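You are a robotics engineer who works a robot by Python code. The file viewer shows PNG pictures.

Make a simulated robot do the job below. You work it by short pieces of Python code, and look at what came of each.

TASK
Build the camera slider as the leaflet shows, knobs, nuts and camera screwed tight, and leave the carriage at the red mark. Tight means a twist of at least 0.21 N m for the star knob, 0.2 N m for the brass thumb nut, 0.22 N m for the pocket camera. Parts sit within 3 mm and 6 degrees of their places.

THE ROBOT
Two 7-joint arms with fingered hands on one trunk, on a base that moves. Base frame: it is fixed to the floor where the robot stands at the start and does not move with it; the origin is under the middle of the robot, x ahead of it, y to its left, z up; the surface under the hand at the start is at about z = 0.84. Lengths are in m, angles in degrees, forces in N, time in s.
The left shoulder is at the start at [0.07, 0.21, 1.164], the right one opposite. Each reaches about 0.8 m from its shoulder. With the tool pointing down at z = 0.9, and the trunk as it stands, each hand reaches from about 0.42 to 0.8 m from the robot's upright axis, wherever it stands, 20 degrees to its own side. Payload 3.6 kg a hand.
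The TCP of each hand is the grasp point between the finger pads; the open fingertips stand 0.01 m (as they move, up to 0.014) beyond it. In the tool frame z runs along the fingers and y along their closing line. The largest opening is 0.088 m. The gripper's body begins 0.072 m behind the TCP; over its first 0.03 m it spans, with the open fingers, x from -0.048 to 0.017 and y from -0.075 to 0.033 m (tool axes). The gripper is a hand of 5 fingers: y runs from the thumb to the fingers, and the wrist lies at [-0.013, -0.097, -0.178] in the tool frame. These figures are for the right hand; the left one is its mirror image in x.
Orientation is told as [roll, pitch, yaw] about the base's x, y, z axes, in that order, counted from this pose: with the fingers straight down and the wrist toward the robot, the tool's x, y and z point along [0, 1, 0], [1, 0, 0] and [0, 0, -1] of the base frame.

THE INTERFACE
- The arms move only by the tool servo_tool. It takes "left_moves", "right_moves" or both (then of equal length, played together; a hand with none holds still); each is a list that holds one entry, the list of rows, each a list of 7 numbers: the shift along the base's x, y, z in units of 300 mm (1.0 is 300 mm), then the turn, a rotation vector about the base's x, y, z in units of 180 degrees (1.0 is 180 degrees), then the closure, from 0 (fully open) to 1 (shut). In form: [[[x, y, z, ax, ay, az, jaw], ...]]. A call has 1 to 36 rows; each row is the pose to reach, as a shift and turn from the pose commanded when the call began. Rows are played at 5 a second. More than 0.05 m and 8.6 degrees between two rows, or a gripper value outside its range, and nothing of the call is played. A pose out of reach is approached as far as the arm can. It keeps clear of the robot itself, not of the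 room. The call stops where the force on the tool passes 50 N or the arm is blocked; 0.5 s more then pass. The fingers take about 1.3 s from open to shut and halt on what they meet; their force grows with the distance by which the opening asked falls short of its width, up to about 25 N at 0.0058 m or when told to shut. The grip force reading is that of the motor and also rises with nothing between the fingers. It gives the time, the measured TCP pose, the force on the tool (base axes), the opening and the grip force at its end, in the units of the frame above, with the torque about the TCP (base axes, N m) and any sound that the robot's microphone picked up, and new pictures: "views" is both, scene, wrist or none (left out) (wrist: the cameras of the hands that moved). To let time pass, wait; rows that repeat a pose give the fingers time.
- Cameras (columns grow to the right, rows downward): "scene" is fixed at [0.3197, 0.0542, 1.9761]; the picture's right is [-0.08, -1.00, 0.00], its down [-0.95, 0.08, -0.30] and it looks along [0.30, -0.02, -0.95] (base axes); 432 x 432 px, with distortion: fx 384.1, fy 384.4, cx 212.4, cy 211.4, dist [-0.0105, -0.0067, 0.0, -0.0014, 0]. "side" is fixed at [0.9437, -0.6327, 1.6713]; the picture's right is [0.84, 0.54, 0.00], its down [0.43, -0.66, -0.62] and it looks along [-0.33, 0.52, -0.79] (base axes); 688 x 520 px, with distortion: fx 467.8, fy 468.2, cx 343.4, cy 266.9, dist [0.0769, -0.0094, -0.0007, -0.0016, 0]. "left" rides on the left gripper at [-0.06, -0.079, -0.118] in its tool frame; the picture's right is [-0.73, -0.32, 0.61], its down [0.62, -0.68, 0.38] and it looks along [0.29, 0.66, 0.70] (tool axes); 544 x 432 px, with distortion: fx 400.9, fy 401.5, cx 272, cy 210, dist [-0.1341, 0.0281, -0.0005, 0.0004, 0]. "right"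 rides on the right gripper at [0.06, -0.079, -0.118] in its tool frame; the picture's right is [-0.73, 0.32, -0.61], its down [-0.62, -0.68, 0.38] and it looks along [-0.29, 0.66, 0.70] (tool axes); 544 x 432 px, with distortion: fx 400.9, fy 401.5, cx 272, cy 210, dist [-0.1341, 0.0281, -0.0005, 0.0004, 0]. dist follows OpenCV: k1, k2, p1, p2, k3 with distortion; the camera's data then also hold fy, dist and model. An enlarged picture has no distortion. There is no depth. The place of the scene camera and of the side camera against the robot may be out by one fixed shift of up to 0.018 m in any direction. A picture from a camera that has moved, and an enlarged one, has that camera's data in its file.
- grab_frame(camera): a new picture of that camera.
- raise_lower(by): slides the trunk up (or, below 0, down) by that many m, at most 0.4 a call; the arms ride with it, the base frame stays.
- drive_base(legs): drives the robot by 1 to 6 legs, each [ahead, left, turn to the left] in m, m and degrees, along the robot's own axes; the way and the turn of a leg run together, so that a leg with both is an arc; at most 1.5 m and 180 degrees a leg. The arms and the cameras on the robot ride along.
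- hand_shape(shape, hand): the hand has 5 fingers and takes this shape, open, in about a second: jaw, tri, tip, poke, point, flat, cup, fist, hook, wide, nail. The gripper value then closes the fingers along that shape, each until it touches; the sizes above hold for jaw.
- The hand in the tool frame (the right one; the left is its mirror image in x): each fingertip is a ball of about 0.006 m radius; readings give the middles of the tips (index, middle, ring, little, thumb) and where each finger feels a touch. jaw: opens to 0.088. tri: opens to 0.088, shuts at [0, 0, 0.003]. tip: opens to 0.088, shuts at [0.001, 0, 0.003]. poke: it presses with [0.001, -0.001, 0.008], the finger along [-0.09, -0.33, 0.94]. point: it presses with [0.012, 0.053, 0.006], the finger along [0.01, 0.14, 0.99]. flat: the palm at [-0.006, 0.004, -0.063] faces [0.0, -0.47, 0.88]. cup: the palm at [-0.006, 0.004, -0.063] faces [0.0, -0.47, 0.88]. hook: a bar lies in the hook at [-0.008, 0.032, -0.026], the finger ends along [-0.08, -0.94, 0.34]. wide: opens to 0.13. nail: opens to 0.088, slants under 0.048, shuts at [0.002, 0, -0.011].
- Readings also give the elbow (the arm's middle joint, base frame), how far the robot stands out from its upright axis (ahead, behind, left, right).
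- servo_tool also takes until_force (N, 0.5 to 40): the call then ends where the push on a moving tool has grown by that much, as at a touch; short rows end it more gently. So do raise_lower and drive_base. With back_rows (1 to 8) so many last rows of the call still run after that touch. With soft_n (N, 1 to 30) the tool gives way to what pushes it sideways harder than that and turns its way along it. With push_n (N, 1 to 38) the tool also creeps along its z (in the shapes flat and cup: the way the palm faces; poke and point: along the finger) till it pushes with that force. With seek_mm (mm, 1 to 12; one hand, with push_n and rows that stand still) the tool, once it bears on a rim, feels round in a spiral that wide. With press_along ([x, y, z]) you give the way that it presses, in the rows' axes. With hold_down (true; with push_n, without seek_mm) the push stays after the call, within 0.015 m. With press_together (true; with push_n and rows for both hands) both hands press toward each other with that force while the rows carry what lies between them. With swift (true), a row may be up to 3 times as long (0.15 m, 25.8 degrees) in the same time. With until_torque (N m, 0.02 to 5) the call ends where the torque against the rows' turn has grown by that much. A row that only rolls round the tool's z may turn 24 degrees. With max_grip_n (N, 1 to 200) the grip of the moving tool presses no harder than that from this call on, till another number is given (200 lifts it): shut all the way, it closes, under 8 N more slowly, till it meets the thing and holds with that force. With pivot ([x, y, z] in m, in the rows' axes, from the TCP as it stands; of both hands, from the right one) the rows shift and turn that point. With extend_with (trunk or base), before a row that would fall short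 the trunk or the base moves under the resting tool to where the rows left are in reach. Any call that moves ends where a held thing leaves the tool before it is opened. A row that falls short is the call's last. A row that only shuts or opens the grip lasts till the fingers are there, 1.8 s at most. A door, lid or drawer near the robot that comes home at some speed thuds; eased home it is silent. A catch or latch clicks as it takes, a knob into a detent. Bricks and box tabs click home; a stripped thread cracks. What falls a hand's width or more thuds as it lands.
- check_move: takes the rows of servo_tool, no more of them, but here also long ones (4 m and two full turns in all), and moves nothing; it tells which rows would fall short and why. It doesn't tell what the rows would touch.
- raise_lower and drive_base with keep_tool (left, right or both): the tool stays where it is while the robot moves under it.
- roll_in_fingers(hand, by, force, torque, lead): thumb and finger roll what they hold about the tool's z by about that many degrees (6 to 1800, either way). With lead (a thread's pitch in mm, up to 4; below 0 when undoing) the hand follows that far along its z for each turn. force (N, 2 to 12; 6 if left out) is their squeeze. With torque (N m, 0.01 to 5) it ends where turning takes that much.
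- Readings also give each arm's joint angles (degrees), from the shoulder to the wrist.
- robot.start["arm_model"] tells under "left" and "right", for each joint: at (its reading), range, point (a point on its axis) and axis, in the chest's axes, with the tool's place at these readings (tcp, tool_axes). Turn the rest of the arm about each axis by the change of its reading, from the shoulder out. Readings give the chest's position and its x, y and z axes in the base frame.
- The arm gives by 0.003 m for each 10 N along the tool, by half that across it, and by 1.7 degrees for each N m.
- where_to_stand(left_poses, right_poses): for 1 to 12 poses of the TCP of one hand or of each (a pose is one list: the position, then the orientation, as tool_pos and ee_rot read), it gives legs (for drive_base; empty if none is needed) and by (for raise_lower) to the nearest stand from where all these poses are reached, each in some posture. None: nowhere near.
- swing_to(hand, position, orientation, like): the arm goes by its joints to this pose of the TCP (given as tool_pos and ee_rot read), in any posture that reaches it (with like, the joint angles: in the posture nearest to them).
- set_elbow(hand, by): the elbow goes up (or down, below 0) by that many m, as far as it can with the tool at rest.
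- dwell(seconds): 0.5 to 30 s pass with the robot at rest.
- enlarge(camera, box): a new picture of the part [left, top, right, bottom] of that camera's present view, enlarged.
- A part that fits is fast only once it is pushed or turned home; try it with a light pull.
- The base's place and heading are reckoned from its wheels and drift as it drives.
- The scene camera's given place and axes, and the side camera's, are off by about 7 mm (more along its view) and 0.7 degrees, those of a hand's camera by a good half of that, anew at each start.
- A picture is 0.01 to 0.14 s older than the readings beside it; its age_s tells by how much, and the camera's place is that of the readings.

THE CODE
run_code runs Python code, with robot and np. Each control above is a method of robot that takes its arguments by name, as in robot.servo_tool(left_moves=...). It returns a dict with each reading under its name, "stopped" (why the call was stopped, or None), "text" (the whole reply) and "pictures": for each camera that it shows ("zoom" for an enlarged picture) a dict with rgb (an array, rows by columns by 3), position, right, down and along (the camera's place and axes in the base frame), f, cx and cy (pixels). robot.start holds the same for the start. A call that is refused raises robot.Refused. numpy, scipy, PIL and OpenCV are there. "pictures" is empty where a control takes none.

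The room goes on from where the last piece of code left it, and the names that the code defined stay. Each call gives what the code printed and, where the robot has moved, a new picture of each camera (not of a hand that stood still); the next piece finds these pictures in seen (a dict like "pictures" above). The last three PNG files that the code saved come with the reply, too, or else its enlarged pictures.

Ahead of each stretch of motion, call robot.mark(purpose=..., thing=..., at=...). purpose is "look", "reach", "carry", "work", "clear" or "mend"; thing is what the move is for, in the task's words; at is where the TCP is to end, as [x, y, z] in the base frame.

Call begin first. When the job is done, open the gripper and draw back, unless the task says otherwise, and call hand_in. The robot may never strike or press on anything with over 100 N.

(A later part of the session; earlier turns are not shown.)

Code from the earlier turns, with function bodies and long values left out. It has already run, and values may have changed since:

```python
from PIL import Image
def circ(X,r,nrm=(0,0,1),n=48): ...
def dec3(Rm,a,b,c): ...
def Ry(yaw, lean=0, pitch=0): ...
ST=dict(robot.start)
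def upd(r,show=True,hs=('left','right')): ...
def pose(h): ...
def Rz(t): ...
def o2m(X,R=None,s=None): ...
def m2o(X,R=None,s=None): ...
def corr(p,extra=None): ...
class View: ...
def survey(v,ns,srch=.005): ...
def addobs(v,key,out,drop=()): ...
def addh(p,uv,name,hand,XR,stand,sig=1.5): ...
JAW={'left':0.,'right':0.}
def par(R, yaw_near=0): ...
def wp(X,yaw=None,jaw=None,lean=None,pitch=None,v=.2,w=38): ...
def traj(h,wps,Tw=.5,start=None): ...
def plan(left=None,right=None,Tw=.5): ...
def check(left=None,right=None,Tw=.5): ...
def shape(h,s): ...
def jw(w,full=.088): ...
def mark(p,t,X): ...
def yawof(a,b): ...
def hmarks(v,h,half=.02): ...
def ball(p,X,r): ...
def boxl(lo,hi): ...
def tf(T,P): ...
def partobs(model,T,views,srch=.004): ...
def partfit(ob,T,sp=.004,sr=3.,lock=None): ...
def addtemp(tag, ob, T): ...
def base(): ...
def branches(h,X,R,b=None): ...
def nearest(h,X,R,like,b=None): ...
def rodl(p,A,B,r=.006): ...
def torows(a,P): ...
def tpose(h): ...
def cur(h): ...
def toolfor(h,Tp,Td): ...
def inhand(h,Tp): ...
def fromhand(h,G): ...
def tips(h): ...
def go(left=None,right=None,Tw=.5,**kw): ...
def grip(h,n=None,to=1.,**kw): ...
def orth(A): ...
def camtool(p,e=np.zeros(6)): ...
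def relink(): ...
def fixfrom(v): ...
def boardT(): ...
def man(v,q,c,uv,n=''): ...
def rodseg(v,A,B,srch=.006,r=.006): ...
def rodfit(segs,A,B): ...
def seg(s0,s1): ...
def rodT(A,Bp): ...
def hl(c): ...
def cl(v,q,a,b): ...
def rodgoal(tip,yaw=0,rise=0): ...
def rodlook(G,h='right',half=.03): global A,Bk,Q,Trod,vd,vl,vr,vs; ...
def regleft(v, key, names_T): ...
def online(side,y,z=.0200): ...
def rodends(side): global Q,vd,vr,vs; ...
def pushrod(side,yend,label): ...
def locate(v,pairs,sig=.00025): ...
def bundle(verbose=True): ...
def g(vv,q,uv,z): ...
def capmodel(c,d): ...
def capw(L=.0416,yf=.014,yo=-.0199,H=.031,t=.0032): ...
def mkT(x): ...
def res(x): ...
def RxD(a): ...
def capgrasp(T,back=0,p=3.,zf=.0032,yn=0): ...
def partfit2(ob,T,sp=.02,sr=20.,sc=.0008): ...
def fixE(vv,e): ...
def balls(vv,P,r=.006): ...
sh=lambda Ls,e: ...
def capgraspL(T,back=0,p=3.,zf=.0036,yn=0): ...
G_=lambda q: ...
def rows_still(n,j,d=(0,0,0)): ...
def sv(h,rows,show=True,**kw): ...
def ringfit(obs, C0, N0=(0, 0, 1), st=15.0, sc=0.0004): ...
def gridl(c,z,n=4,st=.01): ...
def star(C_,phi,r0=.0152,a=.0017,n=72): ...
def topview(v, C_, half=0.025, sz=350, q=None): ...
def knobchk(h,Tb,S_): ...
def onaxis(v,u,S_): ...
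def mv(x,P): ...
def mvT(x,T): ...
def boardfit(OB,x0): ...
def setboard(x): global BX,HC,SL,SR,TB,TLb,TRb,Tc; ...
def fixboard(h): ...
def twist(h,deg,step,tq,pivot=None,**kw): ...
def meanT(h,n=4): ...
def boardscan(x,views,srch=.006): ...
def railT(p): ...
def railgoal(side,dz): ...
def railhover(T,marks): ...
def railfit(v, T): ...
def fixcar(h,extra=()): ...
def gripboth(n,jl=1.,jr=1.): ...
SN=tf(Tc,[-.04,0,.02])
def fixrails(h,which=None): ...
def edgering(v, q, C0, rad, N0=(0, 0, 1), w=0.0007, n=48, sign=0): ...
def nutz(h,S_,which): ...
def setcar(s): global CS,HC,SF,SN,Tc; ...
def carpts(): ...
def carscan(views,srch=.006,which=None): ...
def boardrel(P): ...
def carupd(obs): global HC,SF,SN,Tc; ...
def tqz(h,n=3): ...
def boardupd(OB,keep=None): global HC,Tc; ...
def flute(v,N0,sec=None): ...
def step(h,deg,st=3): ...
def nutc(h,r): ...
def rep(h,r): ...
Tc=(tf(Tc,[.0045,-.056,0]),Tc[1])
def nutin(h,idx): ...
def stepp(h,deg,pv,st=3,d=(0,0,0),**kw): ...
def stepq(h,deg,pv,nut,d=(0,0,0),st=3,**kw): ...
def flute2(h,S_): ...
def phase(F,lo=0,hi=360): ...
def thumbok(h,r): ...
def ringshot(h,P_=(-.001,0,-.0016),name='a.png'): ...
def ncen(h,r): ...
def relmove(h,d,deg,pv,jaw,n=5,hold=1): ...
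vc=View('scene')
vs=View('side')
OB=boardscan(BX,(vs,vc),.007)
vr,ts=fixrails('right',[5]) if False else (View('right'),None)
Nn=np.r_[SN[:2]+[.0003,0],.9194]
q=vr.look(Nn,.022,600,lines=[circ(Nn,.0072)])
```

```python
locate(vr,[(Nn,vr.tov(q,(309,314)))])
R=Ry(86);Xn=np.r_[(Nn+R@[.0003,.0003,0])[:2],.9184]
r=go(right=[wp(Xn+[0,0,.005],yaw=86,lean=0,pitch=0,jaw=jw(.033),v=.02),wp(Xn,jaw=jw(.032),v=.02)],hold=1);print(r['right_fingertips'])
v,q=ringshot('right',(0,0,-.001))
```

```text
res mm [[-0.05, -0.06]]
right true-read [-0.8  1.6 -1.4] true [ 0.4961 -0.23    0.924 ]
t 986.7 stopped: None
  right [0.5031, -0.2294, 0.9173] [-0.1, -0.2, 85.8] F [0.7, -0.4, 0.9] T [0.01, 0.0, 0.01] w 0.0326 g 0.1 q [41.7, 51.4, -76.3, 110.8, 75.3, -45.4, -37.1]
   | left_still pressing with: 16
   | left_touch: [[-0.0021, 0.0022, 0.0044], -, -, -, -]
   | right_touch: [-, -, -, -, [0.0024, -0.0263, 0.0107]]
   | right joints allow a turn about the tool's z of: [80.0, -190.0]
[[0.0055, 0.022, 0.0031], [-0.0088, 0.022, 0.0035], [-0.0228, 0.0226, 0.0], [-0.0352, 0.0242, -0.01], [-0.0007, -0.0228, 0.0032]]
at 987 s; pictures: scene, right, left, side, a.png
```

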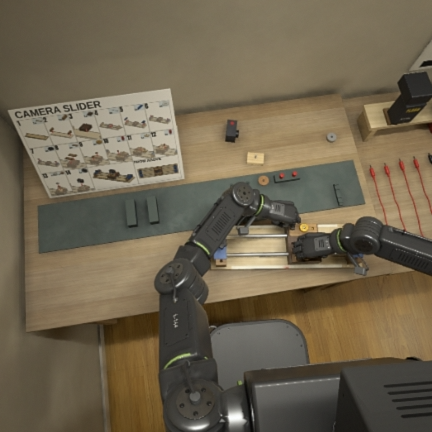

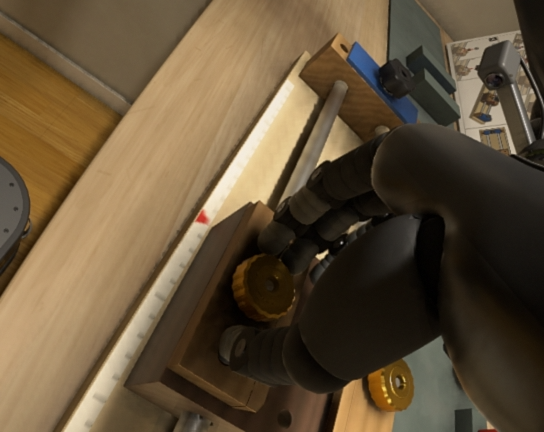

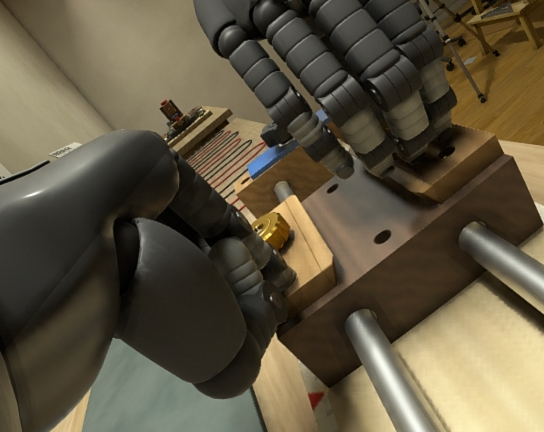

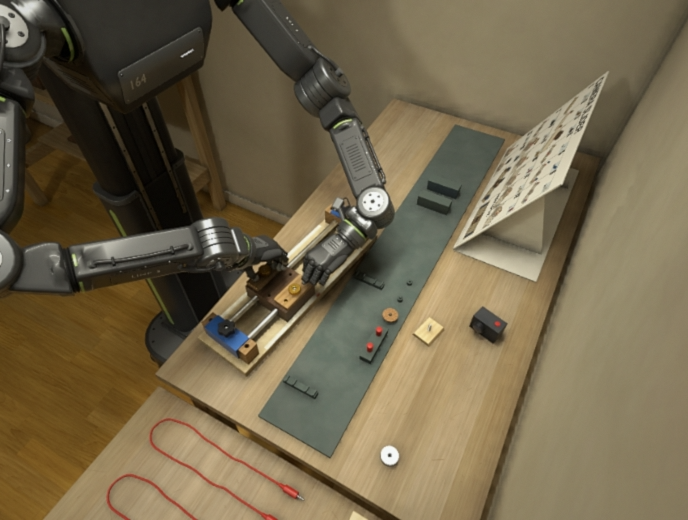

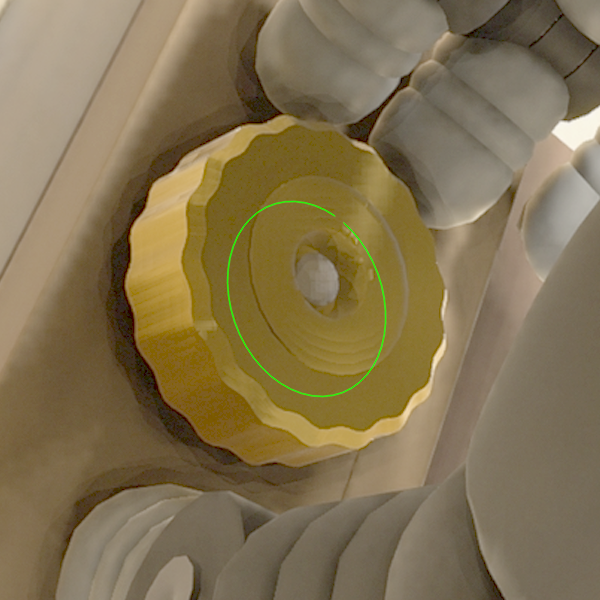

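```python
mark('work','second brass thumb nut',cur('right')[:3])
X,R=tpose('right');dd=list(R@np.array([-.0002,.0027,-.0009])/.3)+[0,0,0]
r=robot.servo_tool(right_moves=[[dd+[JAW['right']],dd+[JAW['right']],dd+[1.],dd+[1.],dd+[1.]]],views='none',max_grip_n=18);JAW['right']=1.;upd(r,False);rep('right',r);print('nut',ncen('right',r))
v,q=ringshot('right',(0,0,-.001))
```

```text
yaw 85.8 Tz 0.03 F [-3.0, -1.7, -0.5] g 17.8 tips [[4.4, 13.9, 2.7], [-9.3, 12.6, 3.4], [-23.2, 8.1, -0.3], [0.9, -12.1, 1.9]] touch [[0.003, 0.0107, 0.0028], [-0.0075, 0.0099, 0.0028], None, None, [0.0016, -0.0118, 0.0018]] None
nut [-0.0014 -0.0002]
at 989 s; pictures: scene, right, side, a.png
```

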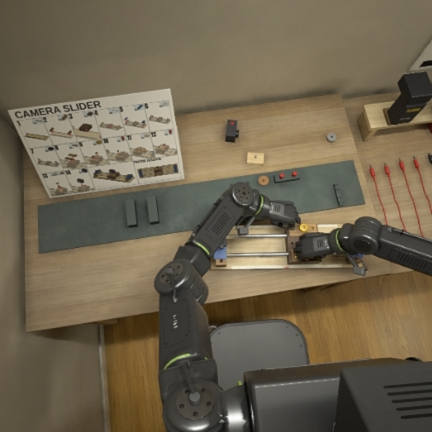

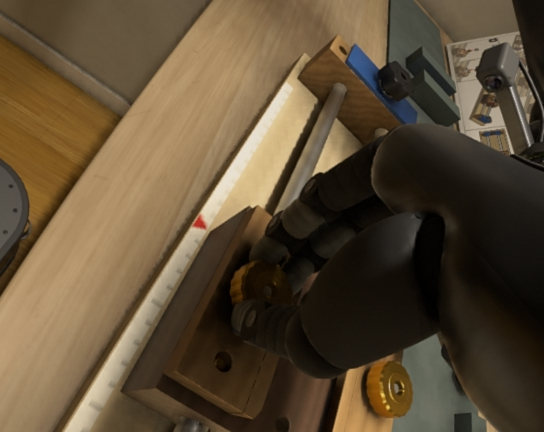

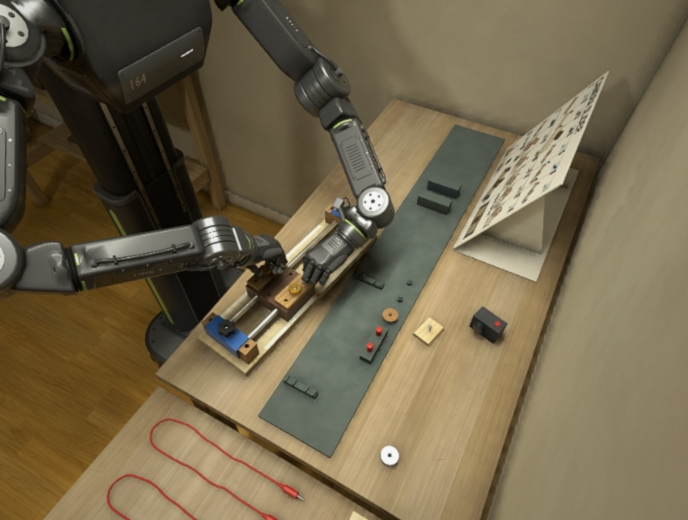

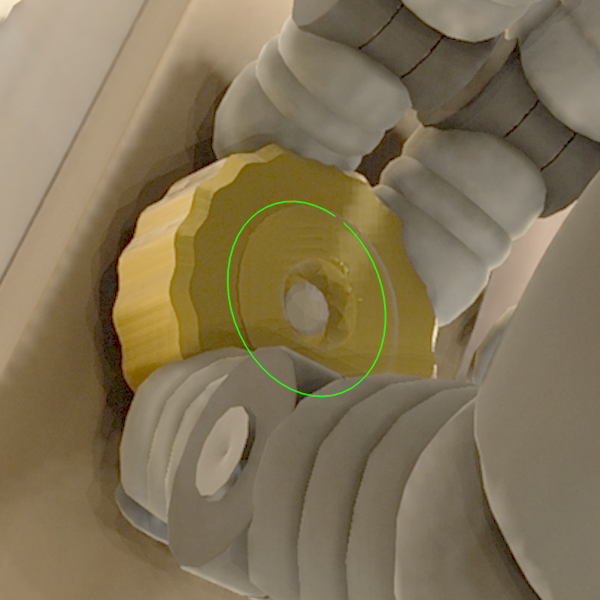

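```python
PV=[-.0012,-.0005,0]
def okgrip(r,lo=-.0033,hi=.002):
    c=ncen('right',r);print('   nut',None if c is None else (c*1e3).round(1));return c is not None and lo<c[0]<hi and thumbok('right',r)
for i in range(3):
    r=stepq('right',4,[-.001,-.002,0],PV,st=2)
    if not okgrip(r) or r['right_ft_torque'][2]>=.13: break
v,q=ringshot('right',(0,0,-.001))
```

```text
yaw 82.0 Tz 0.05 F [-2.6, -0.1, 0.0] g 18.0 tips [[5.4, 14.2, 3.8], [-9.3, 12.6, 3.4], [-23.2, 8.1, -0.3], [-0.2, -11.5, 1.4]] touch [[0.0039, 0.0114, 0.0028], [-0.008, 0.0106, 0.0035], None, None, [-0.0005, -0.0122, 0.0013]] None
   F tool [ 2.6 -0.5  0. ] Tz about nut 0.052 other F [-0.5, -4.1, 15.8]
   nut [-1.3  0.4]
yaw 78.1 Tz 0.06 F [-2.7, 0.4, -0.4] g 18.4 tips [[5.2, 13.1, 3.1], [-9.3, 12.6, 3.4], [-23.2, 8.1, -0.3], [-1.0, -11.9, 1.8]] touch [[0.004, 0.0108, 0.0031], [-0.0076, 0.0104, 0.003], None, None, [-0.0015, -0.0123, 0.0024]] None
   F tool [ 2.7 -0.2  0.4] Tz about nut 0.062 other F [0.4, -2.7, 16.7]
   nut [-1.5  0. ]
yaw 74.2 Tz 0.14 F [-2.4, -0.4, 0.3] g 18.2 tips [[5.2, 13.1, 3.1], [-9.5, 13.0, 3.2], [-23.2, 8.1, -0.3], [-1.0, -11.9, 1.8]] touch [[0.0039, 0.0108, 0.0028], [-0.0081, 0.0101, 0.0033], None, None, [-0.0005, -0.0117, 0.0025]] None
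   F tool [ 2.2 -1.  -0.3] Tz about nut 0.142 other F [1.2, -3.2, 15.6]
   nut [-1.5  0.2]
at 992 s; pictures: scene, right, side, a.png
```

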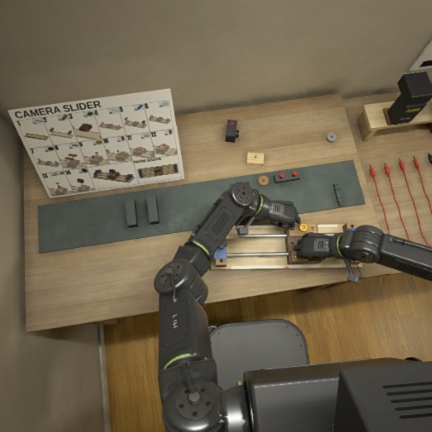

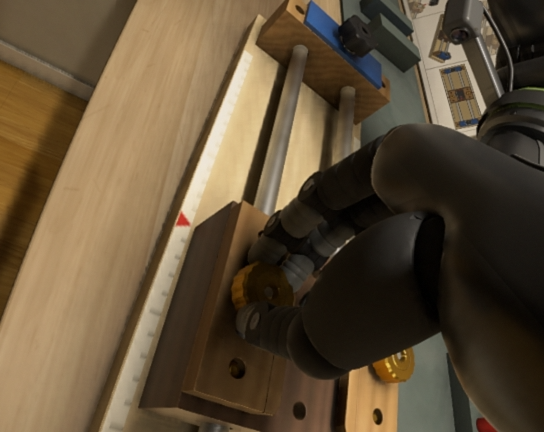

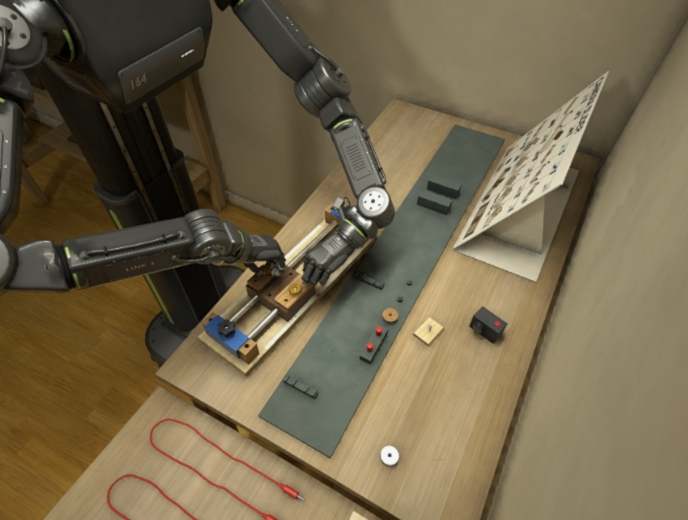

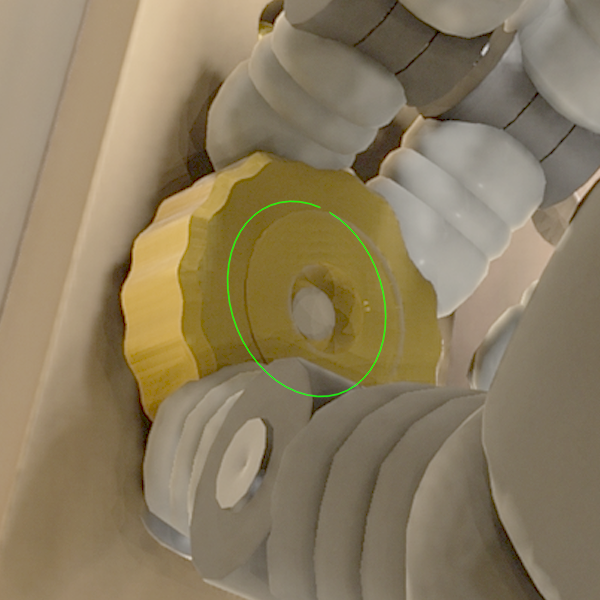

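```python
r=stepq('right',2,[-.0015,-.008,0],PV,max_grip_n=25)
for i in range(3):
    if not okgrip(r) or r['right_ft_torque'][2]>=.255: break
    r=stepq('right',3,[-.0015,-.008,0],PV)
okgrip(r)
v,q=ringshot('right',(0,0,-.001))
```

```text
yaw 72.3 Tz 0.2 F [-3.6, 0.7, -0.3] g 25.1 tips [[6.0, 14.2, 3.9], [-9.7, 11.2, 2.7], [-22.5, 6.0, -0.2], [-0.7, -11.6, 1.7]] touch [[0.0045, 0.0118, 0.0047], [-0.0086, 0.0104, 0.0032], None, None, [-0.0007, -0.0112, 0.0007]] None
   F tool [ 3.6 -0.4  0.3] Tz about nut 0.202 other F [1.9, -3.1, 15.2]
   nut [-1.   1.1]
yaw 69.4 Tz 0.17 F [-0.7, 0.6, 0.4] g 25.0 tips [[0.5, 15.5, 4.1], [-9.9, 9.7, 3.1], [-23.7, 5.2, -0.4], [-0.7, -12.0, 2.2]] touch [[-0.0004, 0.0123, 0.0035], [-0.0077, 0.0079, 0.0035], None, None, [-0.0001, -0.012, 0.0028]] None
   F tool [ 0.9  0.3 -0.4] Tz about nut 0.17 other F [0.8, -1.6, 15.6]
   nut [0.9 0.1]
yaw 66.0 Tz 0.18 F [-1.6, 2.2, -0.1] g 24.8 tips [[0.5, 15.5, 4.1], [-9.9, 9.7, 3.1], [-23.7, 5.2, -0.4], [-1.5, -12.0, 1.8]] touch [[0.0002, 0.0121, 0.0039], [-0.0089, 0.0076, 0.0032], None, None, [-0.0022, -0.0107, 0.0019]] None
   F tool [2.4 1.4 0.1] Tz about nut 0.18 other F [1.7, -2.7, 15.9]
   nut [0.5 0.6]
yaw 63.0 Tz -0.16 F [7.3, -3.3, 0.4] g 24.5 tips [[5.0, 15.3, 4.1], [-7.7, 5.9, 1.0], [-23.7, 5.2, -0.4], [0.9, -10.0, 0.9]] touch [[0.0047, 0.0126, 0.0037], [-0.0054, 0.0039, 0.0004], None, None, [0.0007, -0.0098, 0.0023]] None
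   F tool [-8.   0.4 -0.4] Tz about nut -0.164 other F [-5.0, -1.3, 17.5]
   nut [5.8 0.8]
at 995 s; pictures: scene, right, side, a.png
```

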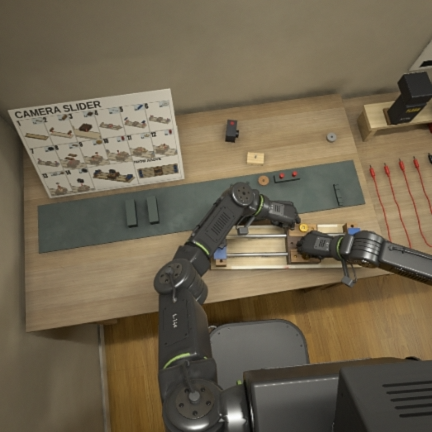

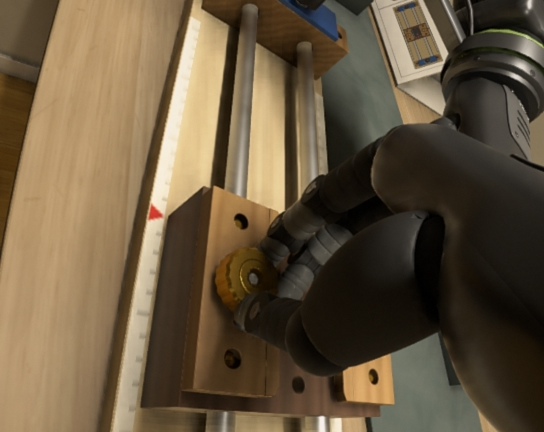

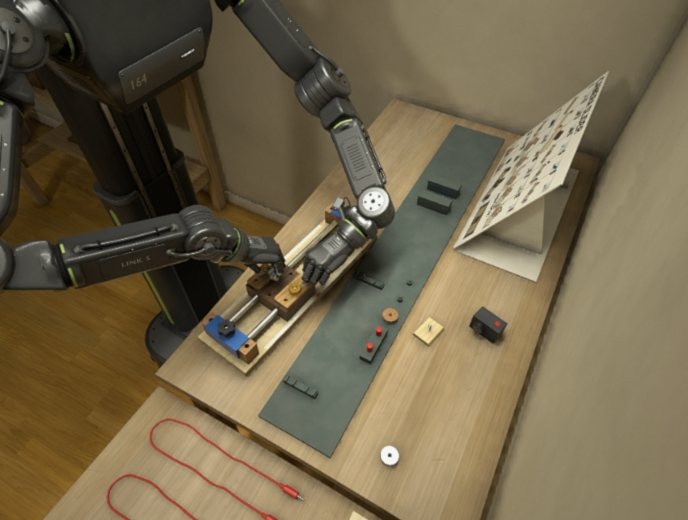

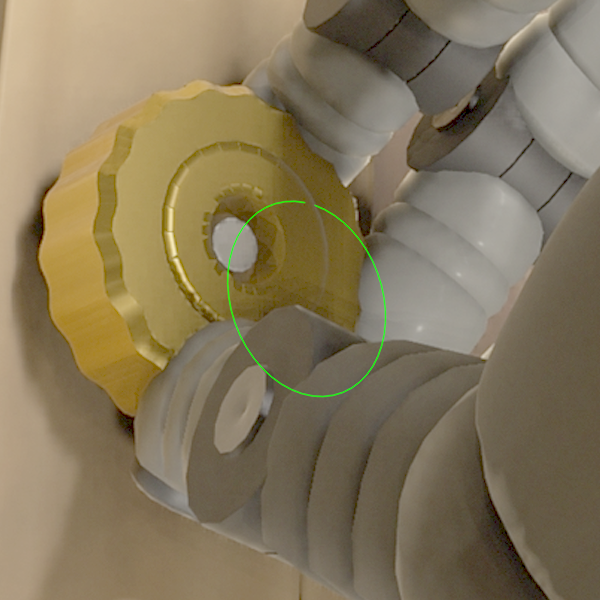

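```python
mark('mend','second brass thumb nut',cur('right')[:3])
r=sv('right',[[[0,0,0,0,0,0,jw(.022)],[0,0,.0005/.3,0,0,0,jw(.036)],[0,0,.001/.3,0,0,0,jw(.04)],[0,0,.001/.3,0,0,0,jw(.04)]]]);print(r['right_fingertips'],r['left_ft_force'])
vs=View('side');vc=View('scene');o=carscan([vs,vc],.005);print(o)
v=View('right');X,R=o2m(*camtool(v.virt));q=v.look(X,.02,900);Image.fromarray((255*(q['rgb']/255.)**.55).astype(np.uint8)).save('a.png')
import glob,os;fs=sorted(glob.glob('**/*_zoom.png',recursive=True));print(len(fs),fs[-3:],os.getcwd())
```

```text
t 998.5 stopped: None
  right [0.5055, -0.2279, 0.9209] [-0.2, -0.1, 62.7] F [0.8, 0.2, -0.3] T [0.04, 0.01, -0.01] w 0.0384 g 0.0 q [34.2, 52.9, -71.7, 118.0, 48.3, -43.6, 0.3]
   | left_still pressing with: 16
   | left_touch: [[-0.0015, 0.0039, 0.0061], -, -, -, -]
   | right joints allow a turn about the tool's z of: [60.0, -210.0]
[[0.006, 0.0248, 0.0043], [-0.009, 0.0263, 0.0039], [-0.0235, 0.0274, -0.0002], [-0.0365, 0.0272, -0.0122], [0.0003, -0.0264, 0.0039]] [-2.2, -2.8, 15.4]
[('side', 0, array([-0.8,  2.9]), np.float32(2.2)), ('side', 1, array([-0.6,  2.9]), np.float32(2.1)), ('side', 2, array([-0.6,  1.4]), np.float32(1.7)), ('side', 3, array([-0.5,  2.9]), np.float32(3.2)), ('side', 4, array([-0.8,  3.3]), np.float32(2.1)), ('side', 5, array([3.8, 1.1]), np.float32(1.4)), ('scene', 0, array([-0.3,  3. ]), np.float32(1.2)), ('scene', 1, array([3.1, 2.1]), np.float32(0.5)), ('scene', 2, array([-0. ,  3.6]), np.float32(1.6)), ('scene', 3, array([-1.1,  3.4]), np.float32(3.8)), ('scene', 4, array([-5.3, -3.9]), np.float32(0.9)), ('scene', 5, array([-0.3,  2.6]), np.float32(3.0))]
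1092 ['pics/997_zoom.png', 'pics/998_zoom.png', 'pics/999_zoom.png'] /workdir/runs/start0
at 999 s; pictures: scene, right, side, c.png, a.png
```

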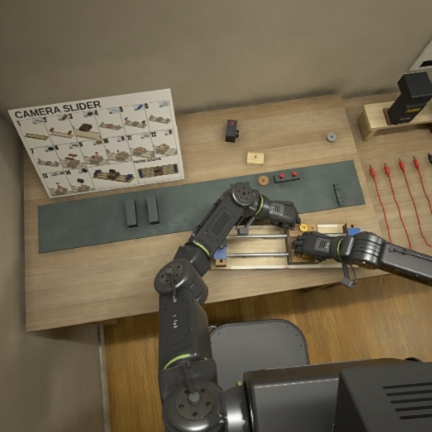

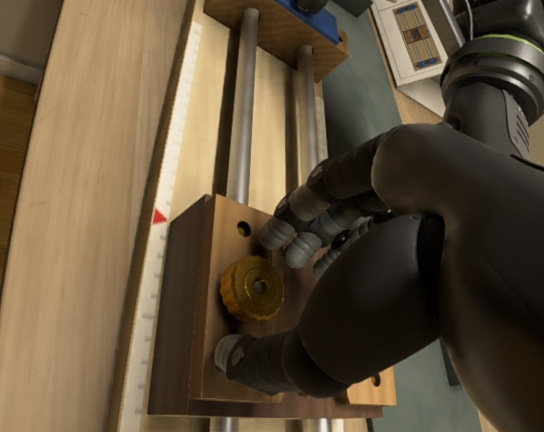

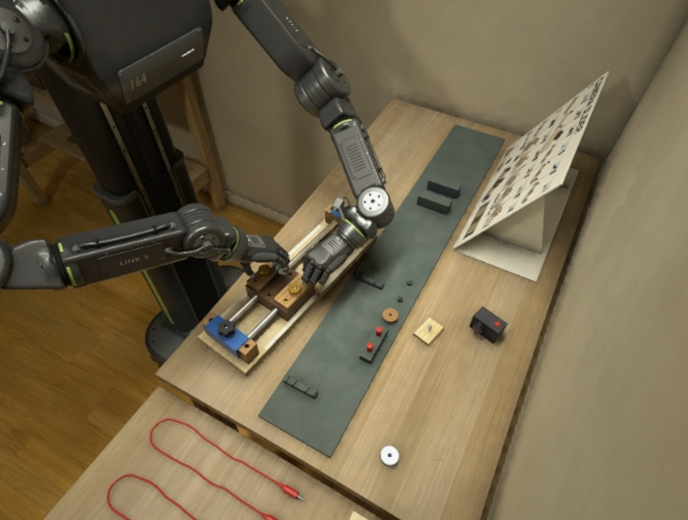

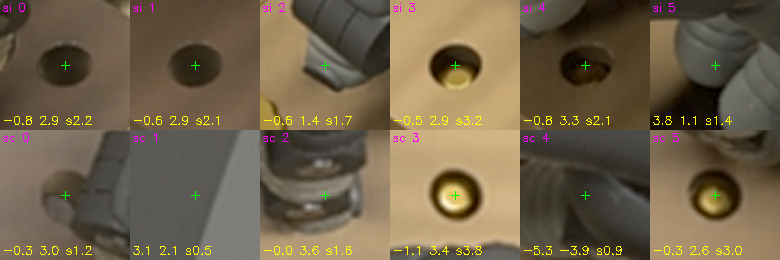

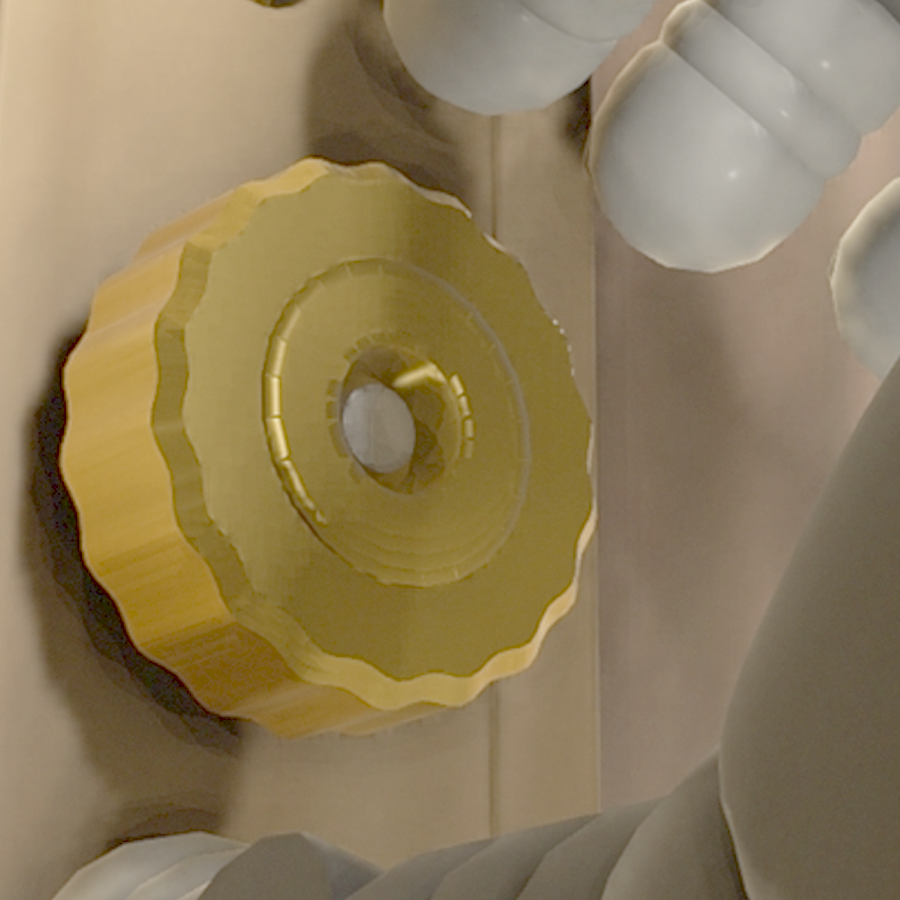

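```python
carupd([(vs,0),(vs,1),(vs,3),(vc,3)]);Nn=np.r_[SN[:2]+[.0003,0],.9194]
locate(v,[(Nn,v.tov(q,(397,421)))]);FN=[flute(v,Nn)];yawc=[np.degrees(np.arctan2(Tc[1][1,0],Tc[1][0,0]))]
shape('right','tri')
R=Ry(100);Xn=np.r_[(Nn+R@[0,.0003,0])[:2],.9183]
r=go(right=[wp(Xn+[0,0,.001],yaw=100,lean=0,pitch=0,jaw=jw(.04),v=.02),wp(Xn,jaw=jw(.032),v=.002)],hold=1);print(r['right_fingertips'])
v,q=ringshot('right',(0,0,-.0013))
```

```text
carriage [ 0.5427 -0.2284  0.897 ] yaw -3.33 rel to board [ -0.4 -45.2] res [-0.8, 3.1, -0.4, 3.0, -0.5, 3.2, 0.1, 2.8]
res mm [[-0.05, -0.06]]
right true-read [ 0.8  1.  -1.9] true [ 0.5063 -0.2269  0.919 ]
right tri 0.0822 [[0.0065, 0.0479, 0.0034], [-0.0065, 0.0504, 0.004], [-0.0208, -0.0065, -0.0444], [-0.0304, -0.0068, -0.0479], [-0.0006, -0.0497, 0.0011]]
t 1002.5 stopped: None
  right [0.5044, -0.2263, 0.918] [0.1, 0.0, 100.2] F [0.1, 0.0, -0.6] T [-0.01, -0.02, 0.0] w 0.0329 g 0.0 q [46.0, 48.1, -78.6, 105.8, 86.5, -52.0, -55.4]
   | left_still pressing with: 16
   | left_touch: [[-0.0012, 0.0046, 0.006], -, -, -, -]
   | right joints allow a turn about the tool's z of: [100.0, -170.0]
[[0.0072, 0.022, 0.0032], [-0.0063, 0.0223, 0.0032], [-0.0209, -0.0058, -0.0464], [-0.0297, -0.0072, -0.0523], [-0.0001, -0.0223, 0.0018]]
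at 1003 s; pictures: scene, right, side, a.png
```

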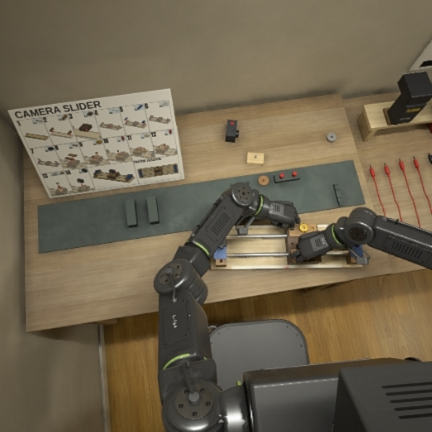

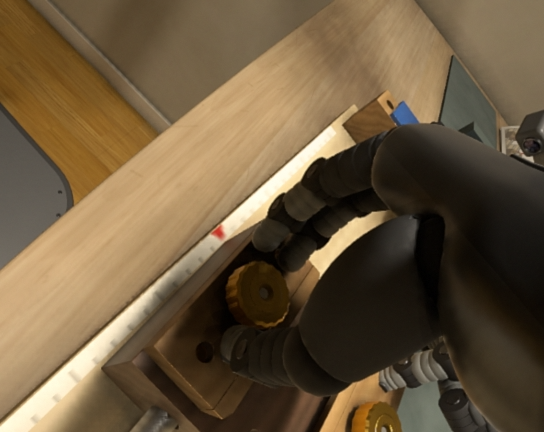

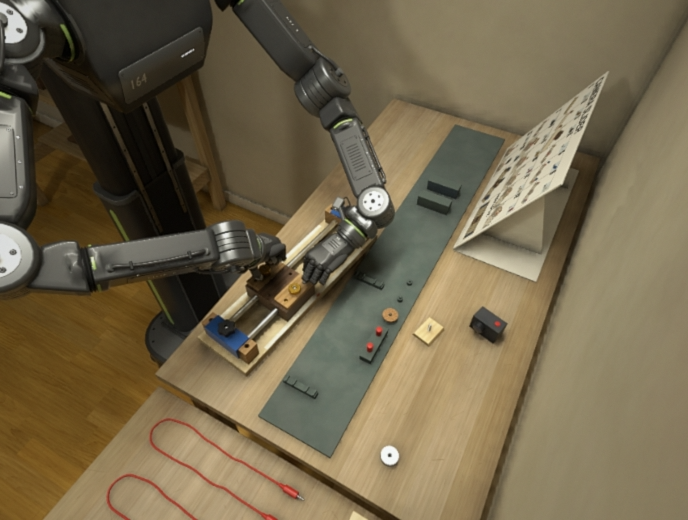

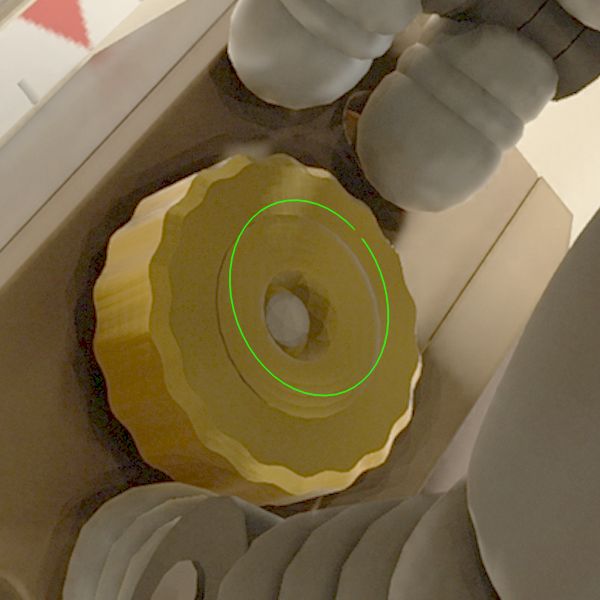

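```python
mark('work','second brass thumb nut',cur('right')[:3])
X,R=tpose('right');dd=list(R@np.array([.0001,-.0015,.0003])/.3)+[0,0,0]
r=robot.servo_tool(right_moves=[[dd+[JAW['right']],dd+[JAW['right']],dd+[1.],dd+[1.],dd+[1.]]],views='none',max_grip_n=24);JAW['right']=1.;upd(r,False);rep('right',r)
PV=[0,-.0003,0]
for i in range(4):
    if not okgrip(r,-.0022,.0025) or r['right_ft_torque'][2]>=.25: break
    r=stepq('right',4,PV,PV,st=2)
v,q=ringshot('right',(0,0,-.0013))
```

```text
yaw 100.1 Tz -0.04 F [5.4, 0.6, 0.6] g 23.7 tips [[8.0, 14.6, 3.4], [-9.4, 9.9, 2.6], [-21.2, -6.0, -53.7], [-0.4, -16.7, 1.6]] touch [[0.0068, 0.0112, 0.0029], [-0.0061, 0.0066, 0.0023], None, None, [0.0005, -0.0125, 0.0013]] None
   nut [ 3.2 -0.5]
at 1005 s; pictures: scene, right, side, a.png
```

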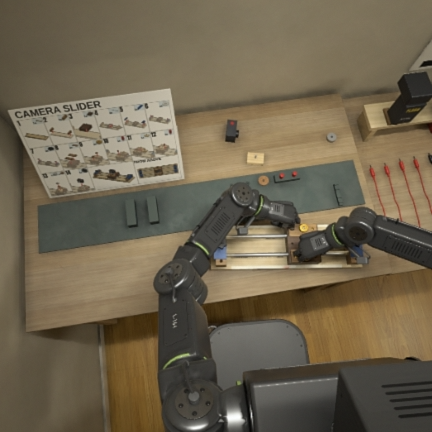

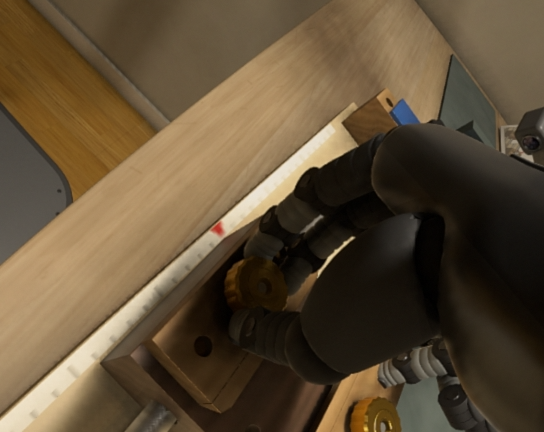

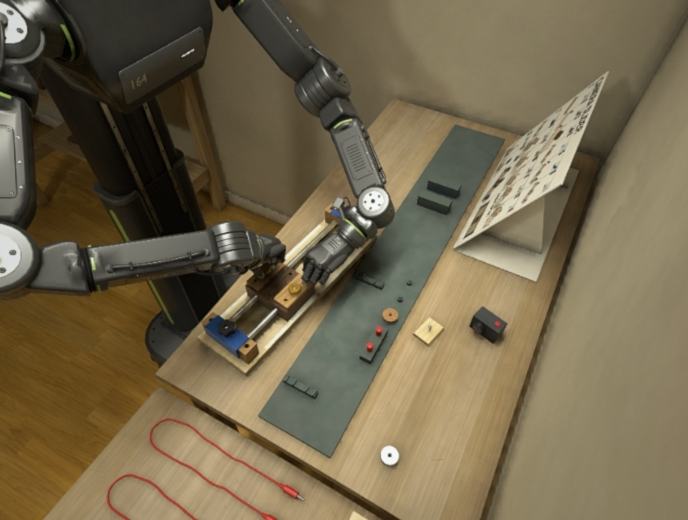

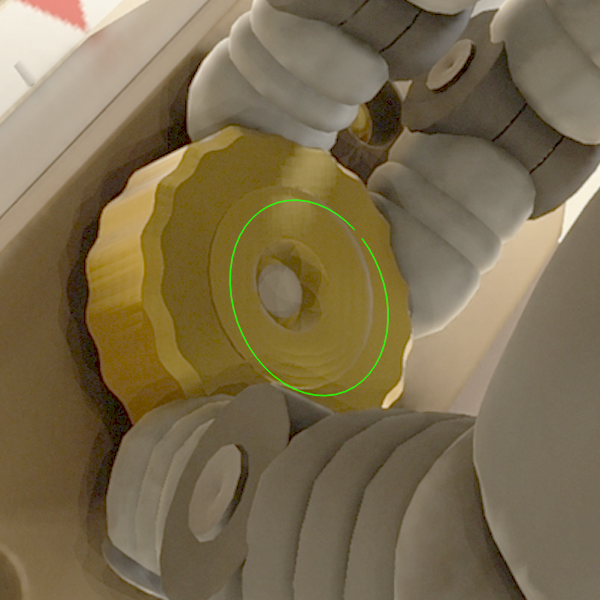

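```python
PV=[.0015,-.0003,0]
for i in range(5):
    r=stepq('right',4,[.0015,.003,0],PV,st=2)
    if not okgrip(r,-.0022,.0042) or r['right_ft_torque'][2]>=.25: break
v,q=ringshot('right',(0,0,-.0013))
```

```text
yaw 96.2 Tz -0.08 F [7.4, 2.0, -0.4] g 24.2 tips [[8.8, 13.3, 2.0], [-6.7, 10.4, 2.6], [-21.2, -6.3, -54.3], [-0.7, -15.8, 2.0]] touch [[0.0071, 0.0101, 0.0035], [-0.0048, 0.0092, 0.0029], None, None, [0.0002, -0.0111, 0.0017]] None
   F tool [-7.6  1.2  0.4] Tz about nut -0.08 other F [-4.4, -0.6, 16.8]
   nut [ 2.1 -0. ]
yaw 92.3 Tz 0.01 F [4.3, 1.0, -0.1] g 24.1 tips [[8.8, 13.3, 2.0], [-7.0, 11.5, 2.8], [-21.0, -5.6, -55.1], [-1.6, -14.4, 2.2]] touch [[0.0066, 0.0107, 0.0028], [-0.0046, 0.0085, 0.0029], None, None, [-0.0002, -0.0123, 0.0016]] None
   F tool [-4.3  0.8  0.1] Tz about nut 0.01 other F [-3.7, -1.1, 17.3]
   nut [ 2.7 -0.7]
yaw 88.3 Tz 0.1 F [4.8, 1.1, -0.6] g 23.8 tips [[8.8, 13.3, 2.0], [-5.8, 11.9, 3.2], [-21.0, -3.9, -54.6], [-1.6, -14.4, 2.2]] touch [[0.007, 0.0111, 0.003], [-0.0047, 0.0103, 0.0029], None, None, [-0.0008, -0.0118, 0.0025]] None
   F tool [-4.8  1.2  0.6] Tz about nut 0.1 other F [-3.2, -2.1, 15.8]
   nut [1.6 0.2]
yaw 84.6 Tz 0.18 F [5.1, 1.4, 0.2] g 23.9 tips [[6.1, 14.0, 3.3], [-5.8, 11.9, 3.2], [-21.0, -3.9, -54.6], [-3.9, -15.3, 2.5]] touch [[0.0055, 0.0114, 0.0027], [-0.0049, 0.0101, 0.0035], None, None, [-0.0009, -0.0126, 0.0021]] None
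   F tool [-4.9  1.9 -0.2] Tz about nut 0.181 other F [-4.4, -1.9, 15.9]
   nut [ 1.1 -0.2]
yaw 80.6 Tz 0.16 F [4.1, 1.4, -0.1] g 23.7 tips [[6.1, 14.0, 3.3], [-6.5, 12.8, 2.5], [-21.0, -3.9, -54.6], [0.9, -15.1, 2.1]] touch [[0.0051, 0.0108, 0.003], [-0.0051, 0.0103, 0.003], None, None, [0.0008, -0.0117, 0.0023]] None
   F tool [-3.8  2.1  0.1] Tz about nut 0.162 other F [-4.5, -1.8, 15.5]
   nut [0.5 0. ]
at 1010 s; pictures: scene, right, side, a.png
```

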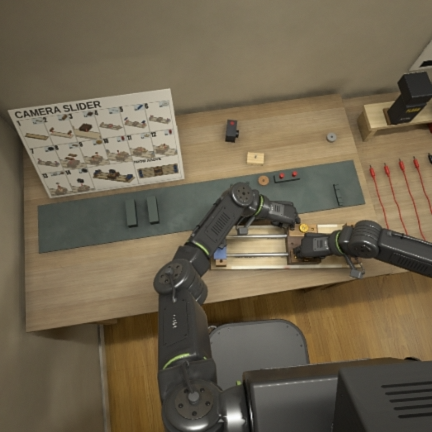

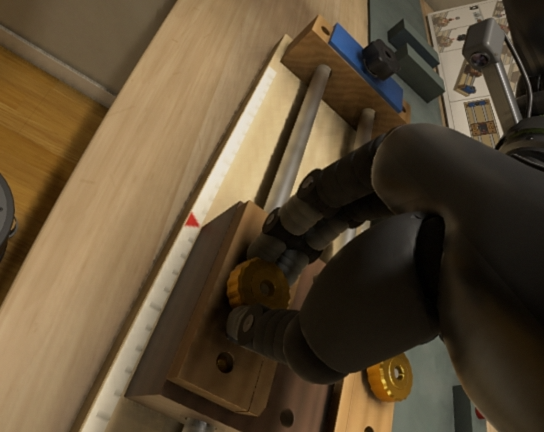

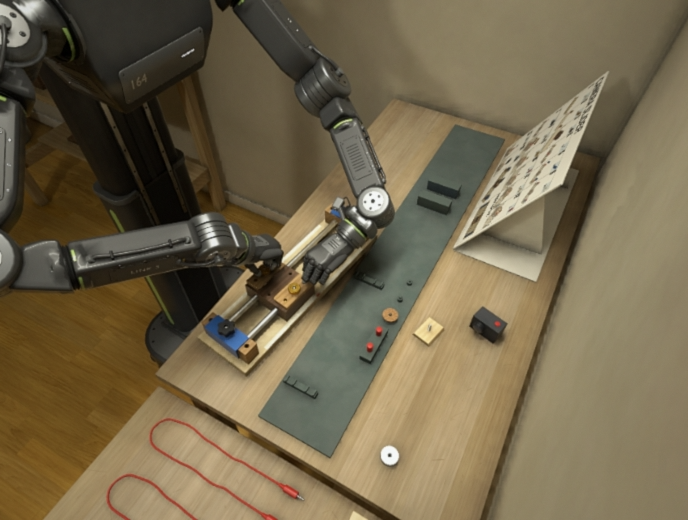

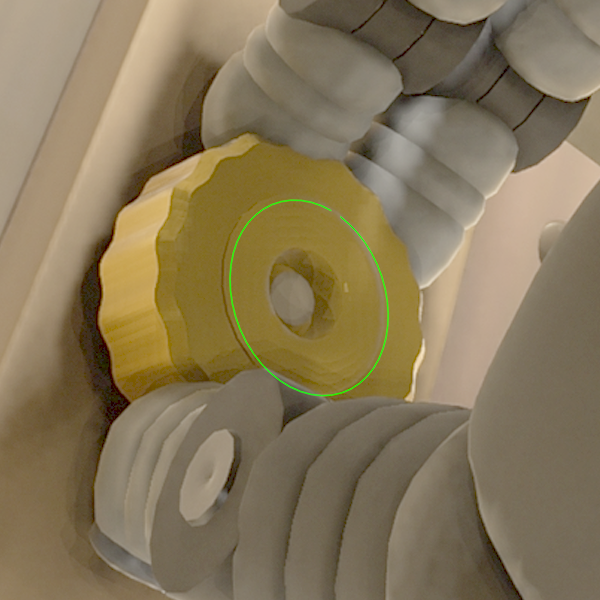

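```python
PV=[.0005,-.0002,0]
for i in range(5):
    r=stepq('right',3,[.0005,-.003,0],PV,st=1.5)
    if not okgrip(r,-.0022,.0035) or r['right_ft_torque'][2]>=.26: break
v,q=ringshot('right',(0,0,-.0013))
```

```text
yaw 77.7 Tz 0.19 F [3.7, 4.6, 0.7] g 23.7 tips [[6.1, 14.0, 3.3], [-7.5, 13.2, 2.6], [-21.0, -3.9, -54.6], [-0.2, -15.0, 2.0]] touch [[0.0049, 0.0105, 0.0038], [-0.0063, 0.0104, 0.0029], None, None, [0.0002, -0.0123, 0.002]] None
   F tool [-2.6  5.3 -0.7] Tz about nut 0.192 other F [-3.1, -1.2, 16.2]
   nut [-0.6 -0.1]
yaw 74.7 Tz 0.22 F [2.6, 2.6, 0.7] g 24.3 tips [[6.9, 14.0, 3.2], [-7.1, 14.3, 3.1], [-21.0, -3.9, -54.6], [-1.1, -14.3, 2.7]] touch [[0.005, 0.0104, 0.003], [-0.0061, 0.0105, 0.0033], None, None, [-0.0003, -0.0117, 0.0033]] None
   F tool [-1.8  3.2 -0.7] Tz about nut 0.221 other F [-2.3, -3.0, 16.1]
   nut [-0.6  0.1]
yaw 71.8 Tz 0.22 F [-0.2, 2.2, 0.0] g 23.6 tips [[6.9, 14.0, 3.2], [-7.0, 12.8, 3.7], [-21.0, -3.9, -54.6], [-1.1, -14.3, 2.7]] touch [[0.0054, 0.0103, 0.0029], [-0.0058, 0.0104, 0.0028], None, None, [0.0005, -0.0118, 0.0019]] None
   F tool [0.9 2.  0. ] Tz about nut 0.221 other F [-1.9, -2.0, 15.8]
   nut [-0.3 -0. ]
yaw 68.6 Tz 0.25 F [1.2, 3.7, 2.2] g 24.4 tips [[6.9, 14.0, 3.2], [-7.0, 12.8, 3.7], [-21.0, -3.9, -54.6], [-1.1, -14.3, 2.7]] touch [[0.0047, 0.0108, 0.0035], [-0.006, 0.0108, 0.0031], None, None, [0.0002, -0.0118, 0.0021]] None
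   F tool [ 0.2  3.9 -2.2] Tz about nut 0.252 other F [-2.6, -4.7, 15.7]
   nut [-0.6  0.2]
yaw 65.6 Tz 0.09 F [5.2, 1.8, 1.6] g 23.9 tips [[8.2, 12.7, 3.5], [-3.4, 13.5, 3.3], [-21.0, -3.9, -54.6], [0.0, -15.2, 1.6]] touch [[0.0063, 0.0113, 0.0036], [-0.0023, 0.0112, 0.0031], None, None, [-0.0002, -0.0113, 0.0017]] None
   F tool [-4.   3.8 -1.6] Tz about nut 0.091 other F [-4.9, -1.9, 16.8]
   nut [2.  0.3]
at 1014 s; pictures: scene, right, side, a.png
```

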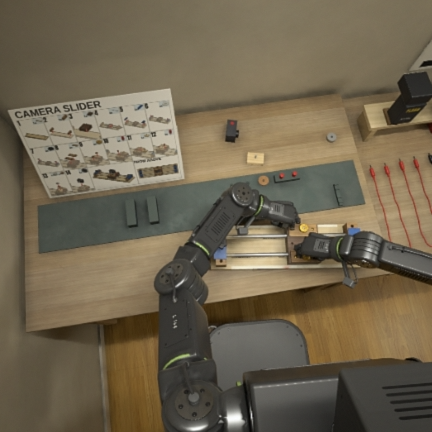

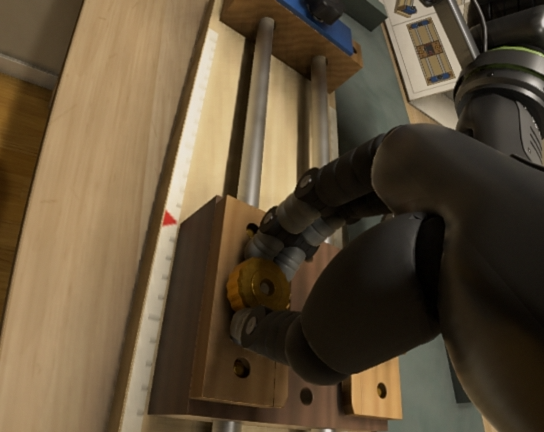

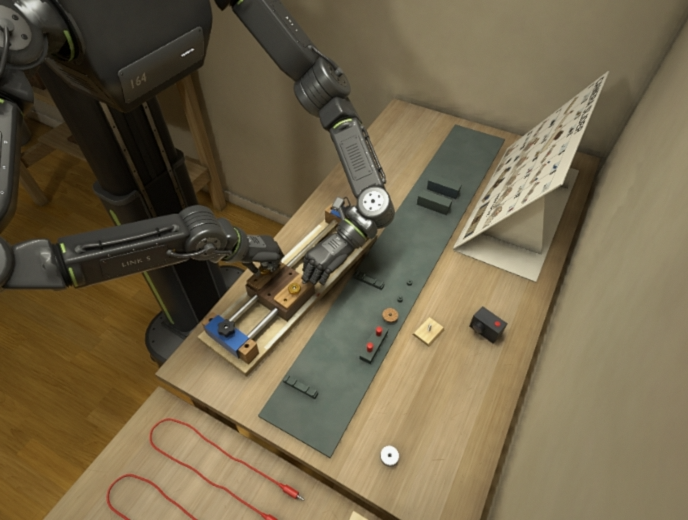

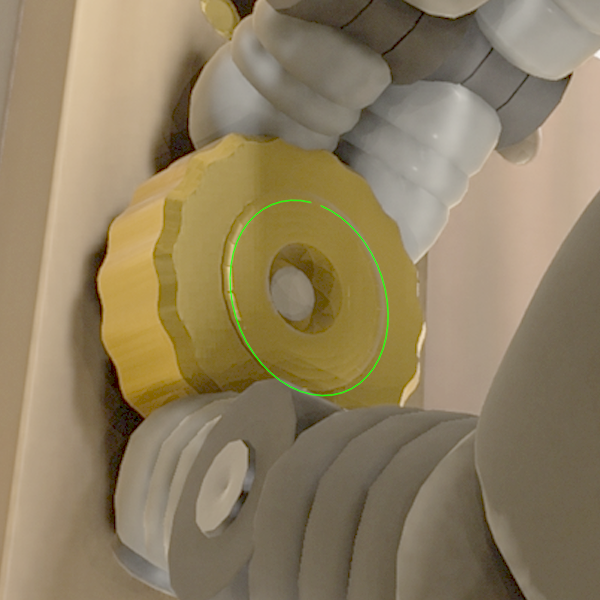

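```python
PV=[.0005,-.0002,0]
for i in range(6):
    r=stepq('right',3,[.0005,-.007 if i>1 else -.002,0],PV,st=1.5)
    if not okgrip(r,-.0022,.0033) or r['right_ft_torque'][2]>=.25: break
v,q=ringshot('right',(0,0,-.0013))
```

```text
yaw 62.4 Tz 0.18 F [4.3, 3.9, 0.1] g 23.9 tips [[8.2, 12.7, 3.5], [-5.6, 14.2, 2.8], [-21.0, -3.9, -54.6], [-1.2, -14.2, 2.0]] touch [[0.0061, 0.0108, 0.0027], [-0.0044, 0.0111, 0.0027], None, None, [-0.001, -0.0119, 0.0021]] None
   F tool [-2.   5.4 -0.1] Tz about nut 0.182 other F [-5.0, -2.5, 16.6]
   nut [0.4 0.2]
yaw 59.6 Tz 0.27 F [2.4, 2.5, 1.9] g 24.2 tips [[8.2, 12.7, 3.5], [-5.6, 14.2, 2.8], [-21.0, -3.9, -54.6], [-1.2, -14.2, 2.0]] touch [[0.0055, 0.0111, 0.0034], [-0.0045, 0.0112, 0.0034], None, None, [-0.0003, -0.0115, 0.0023]] None
   F tool [-0.8  3.4 -1.9] Tz about nut 0.272 other F [-2.3, -2.8, 15.7]
   nut [0.4 0.4]
at 1016 s; pictures: scene, right, side, a.png
```

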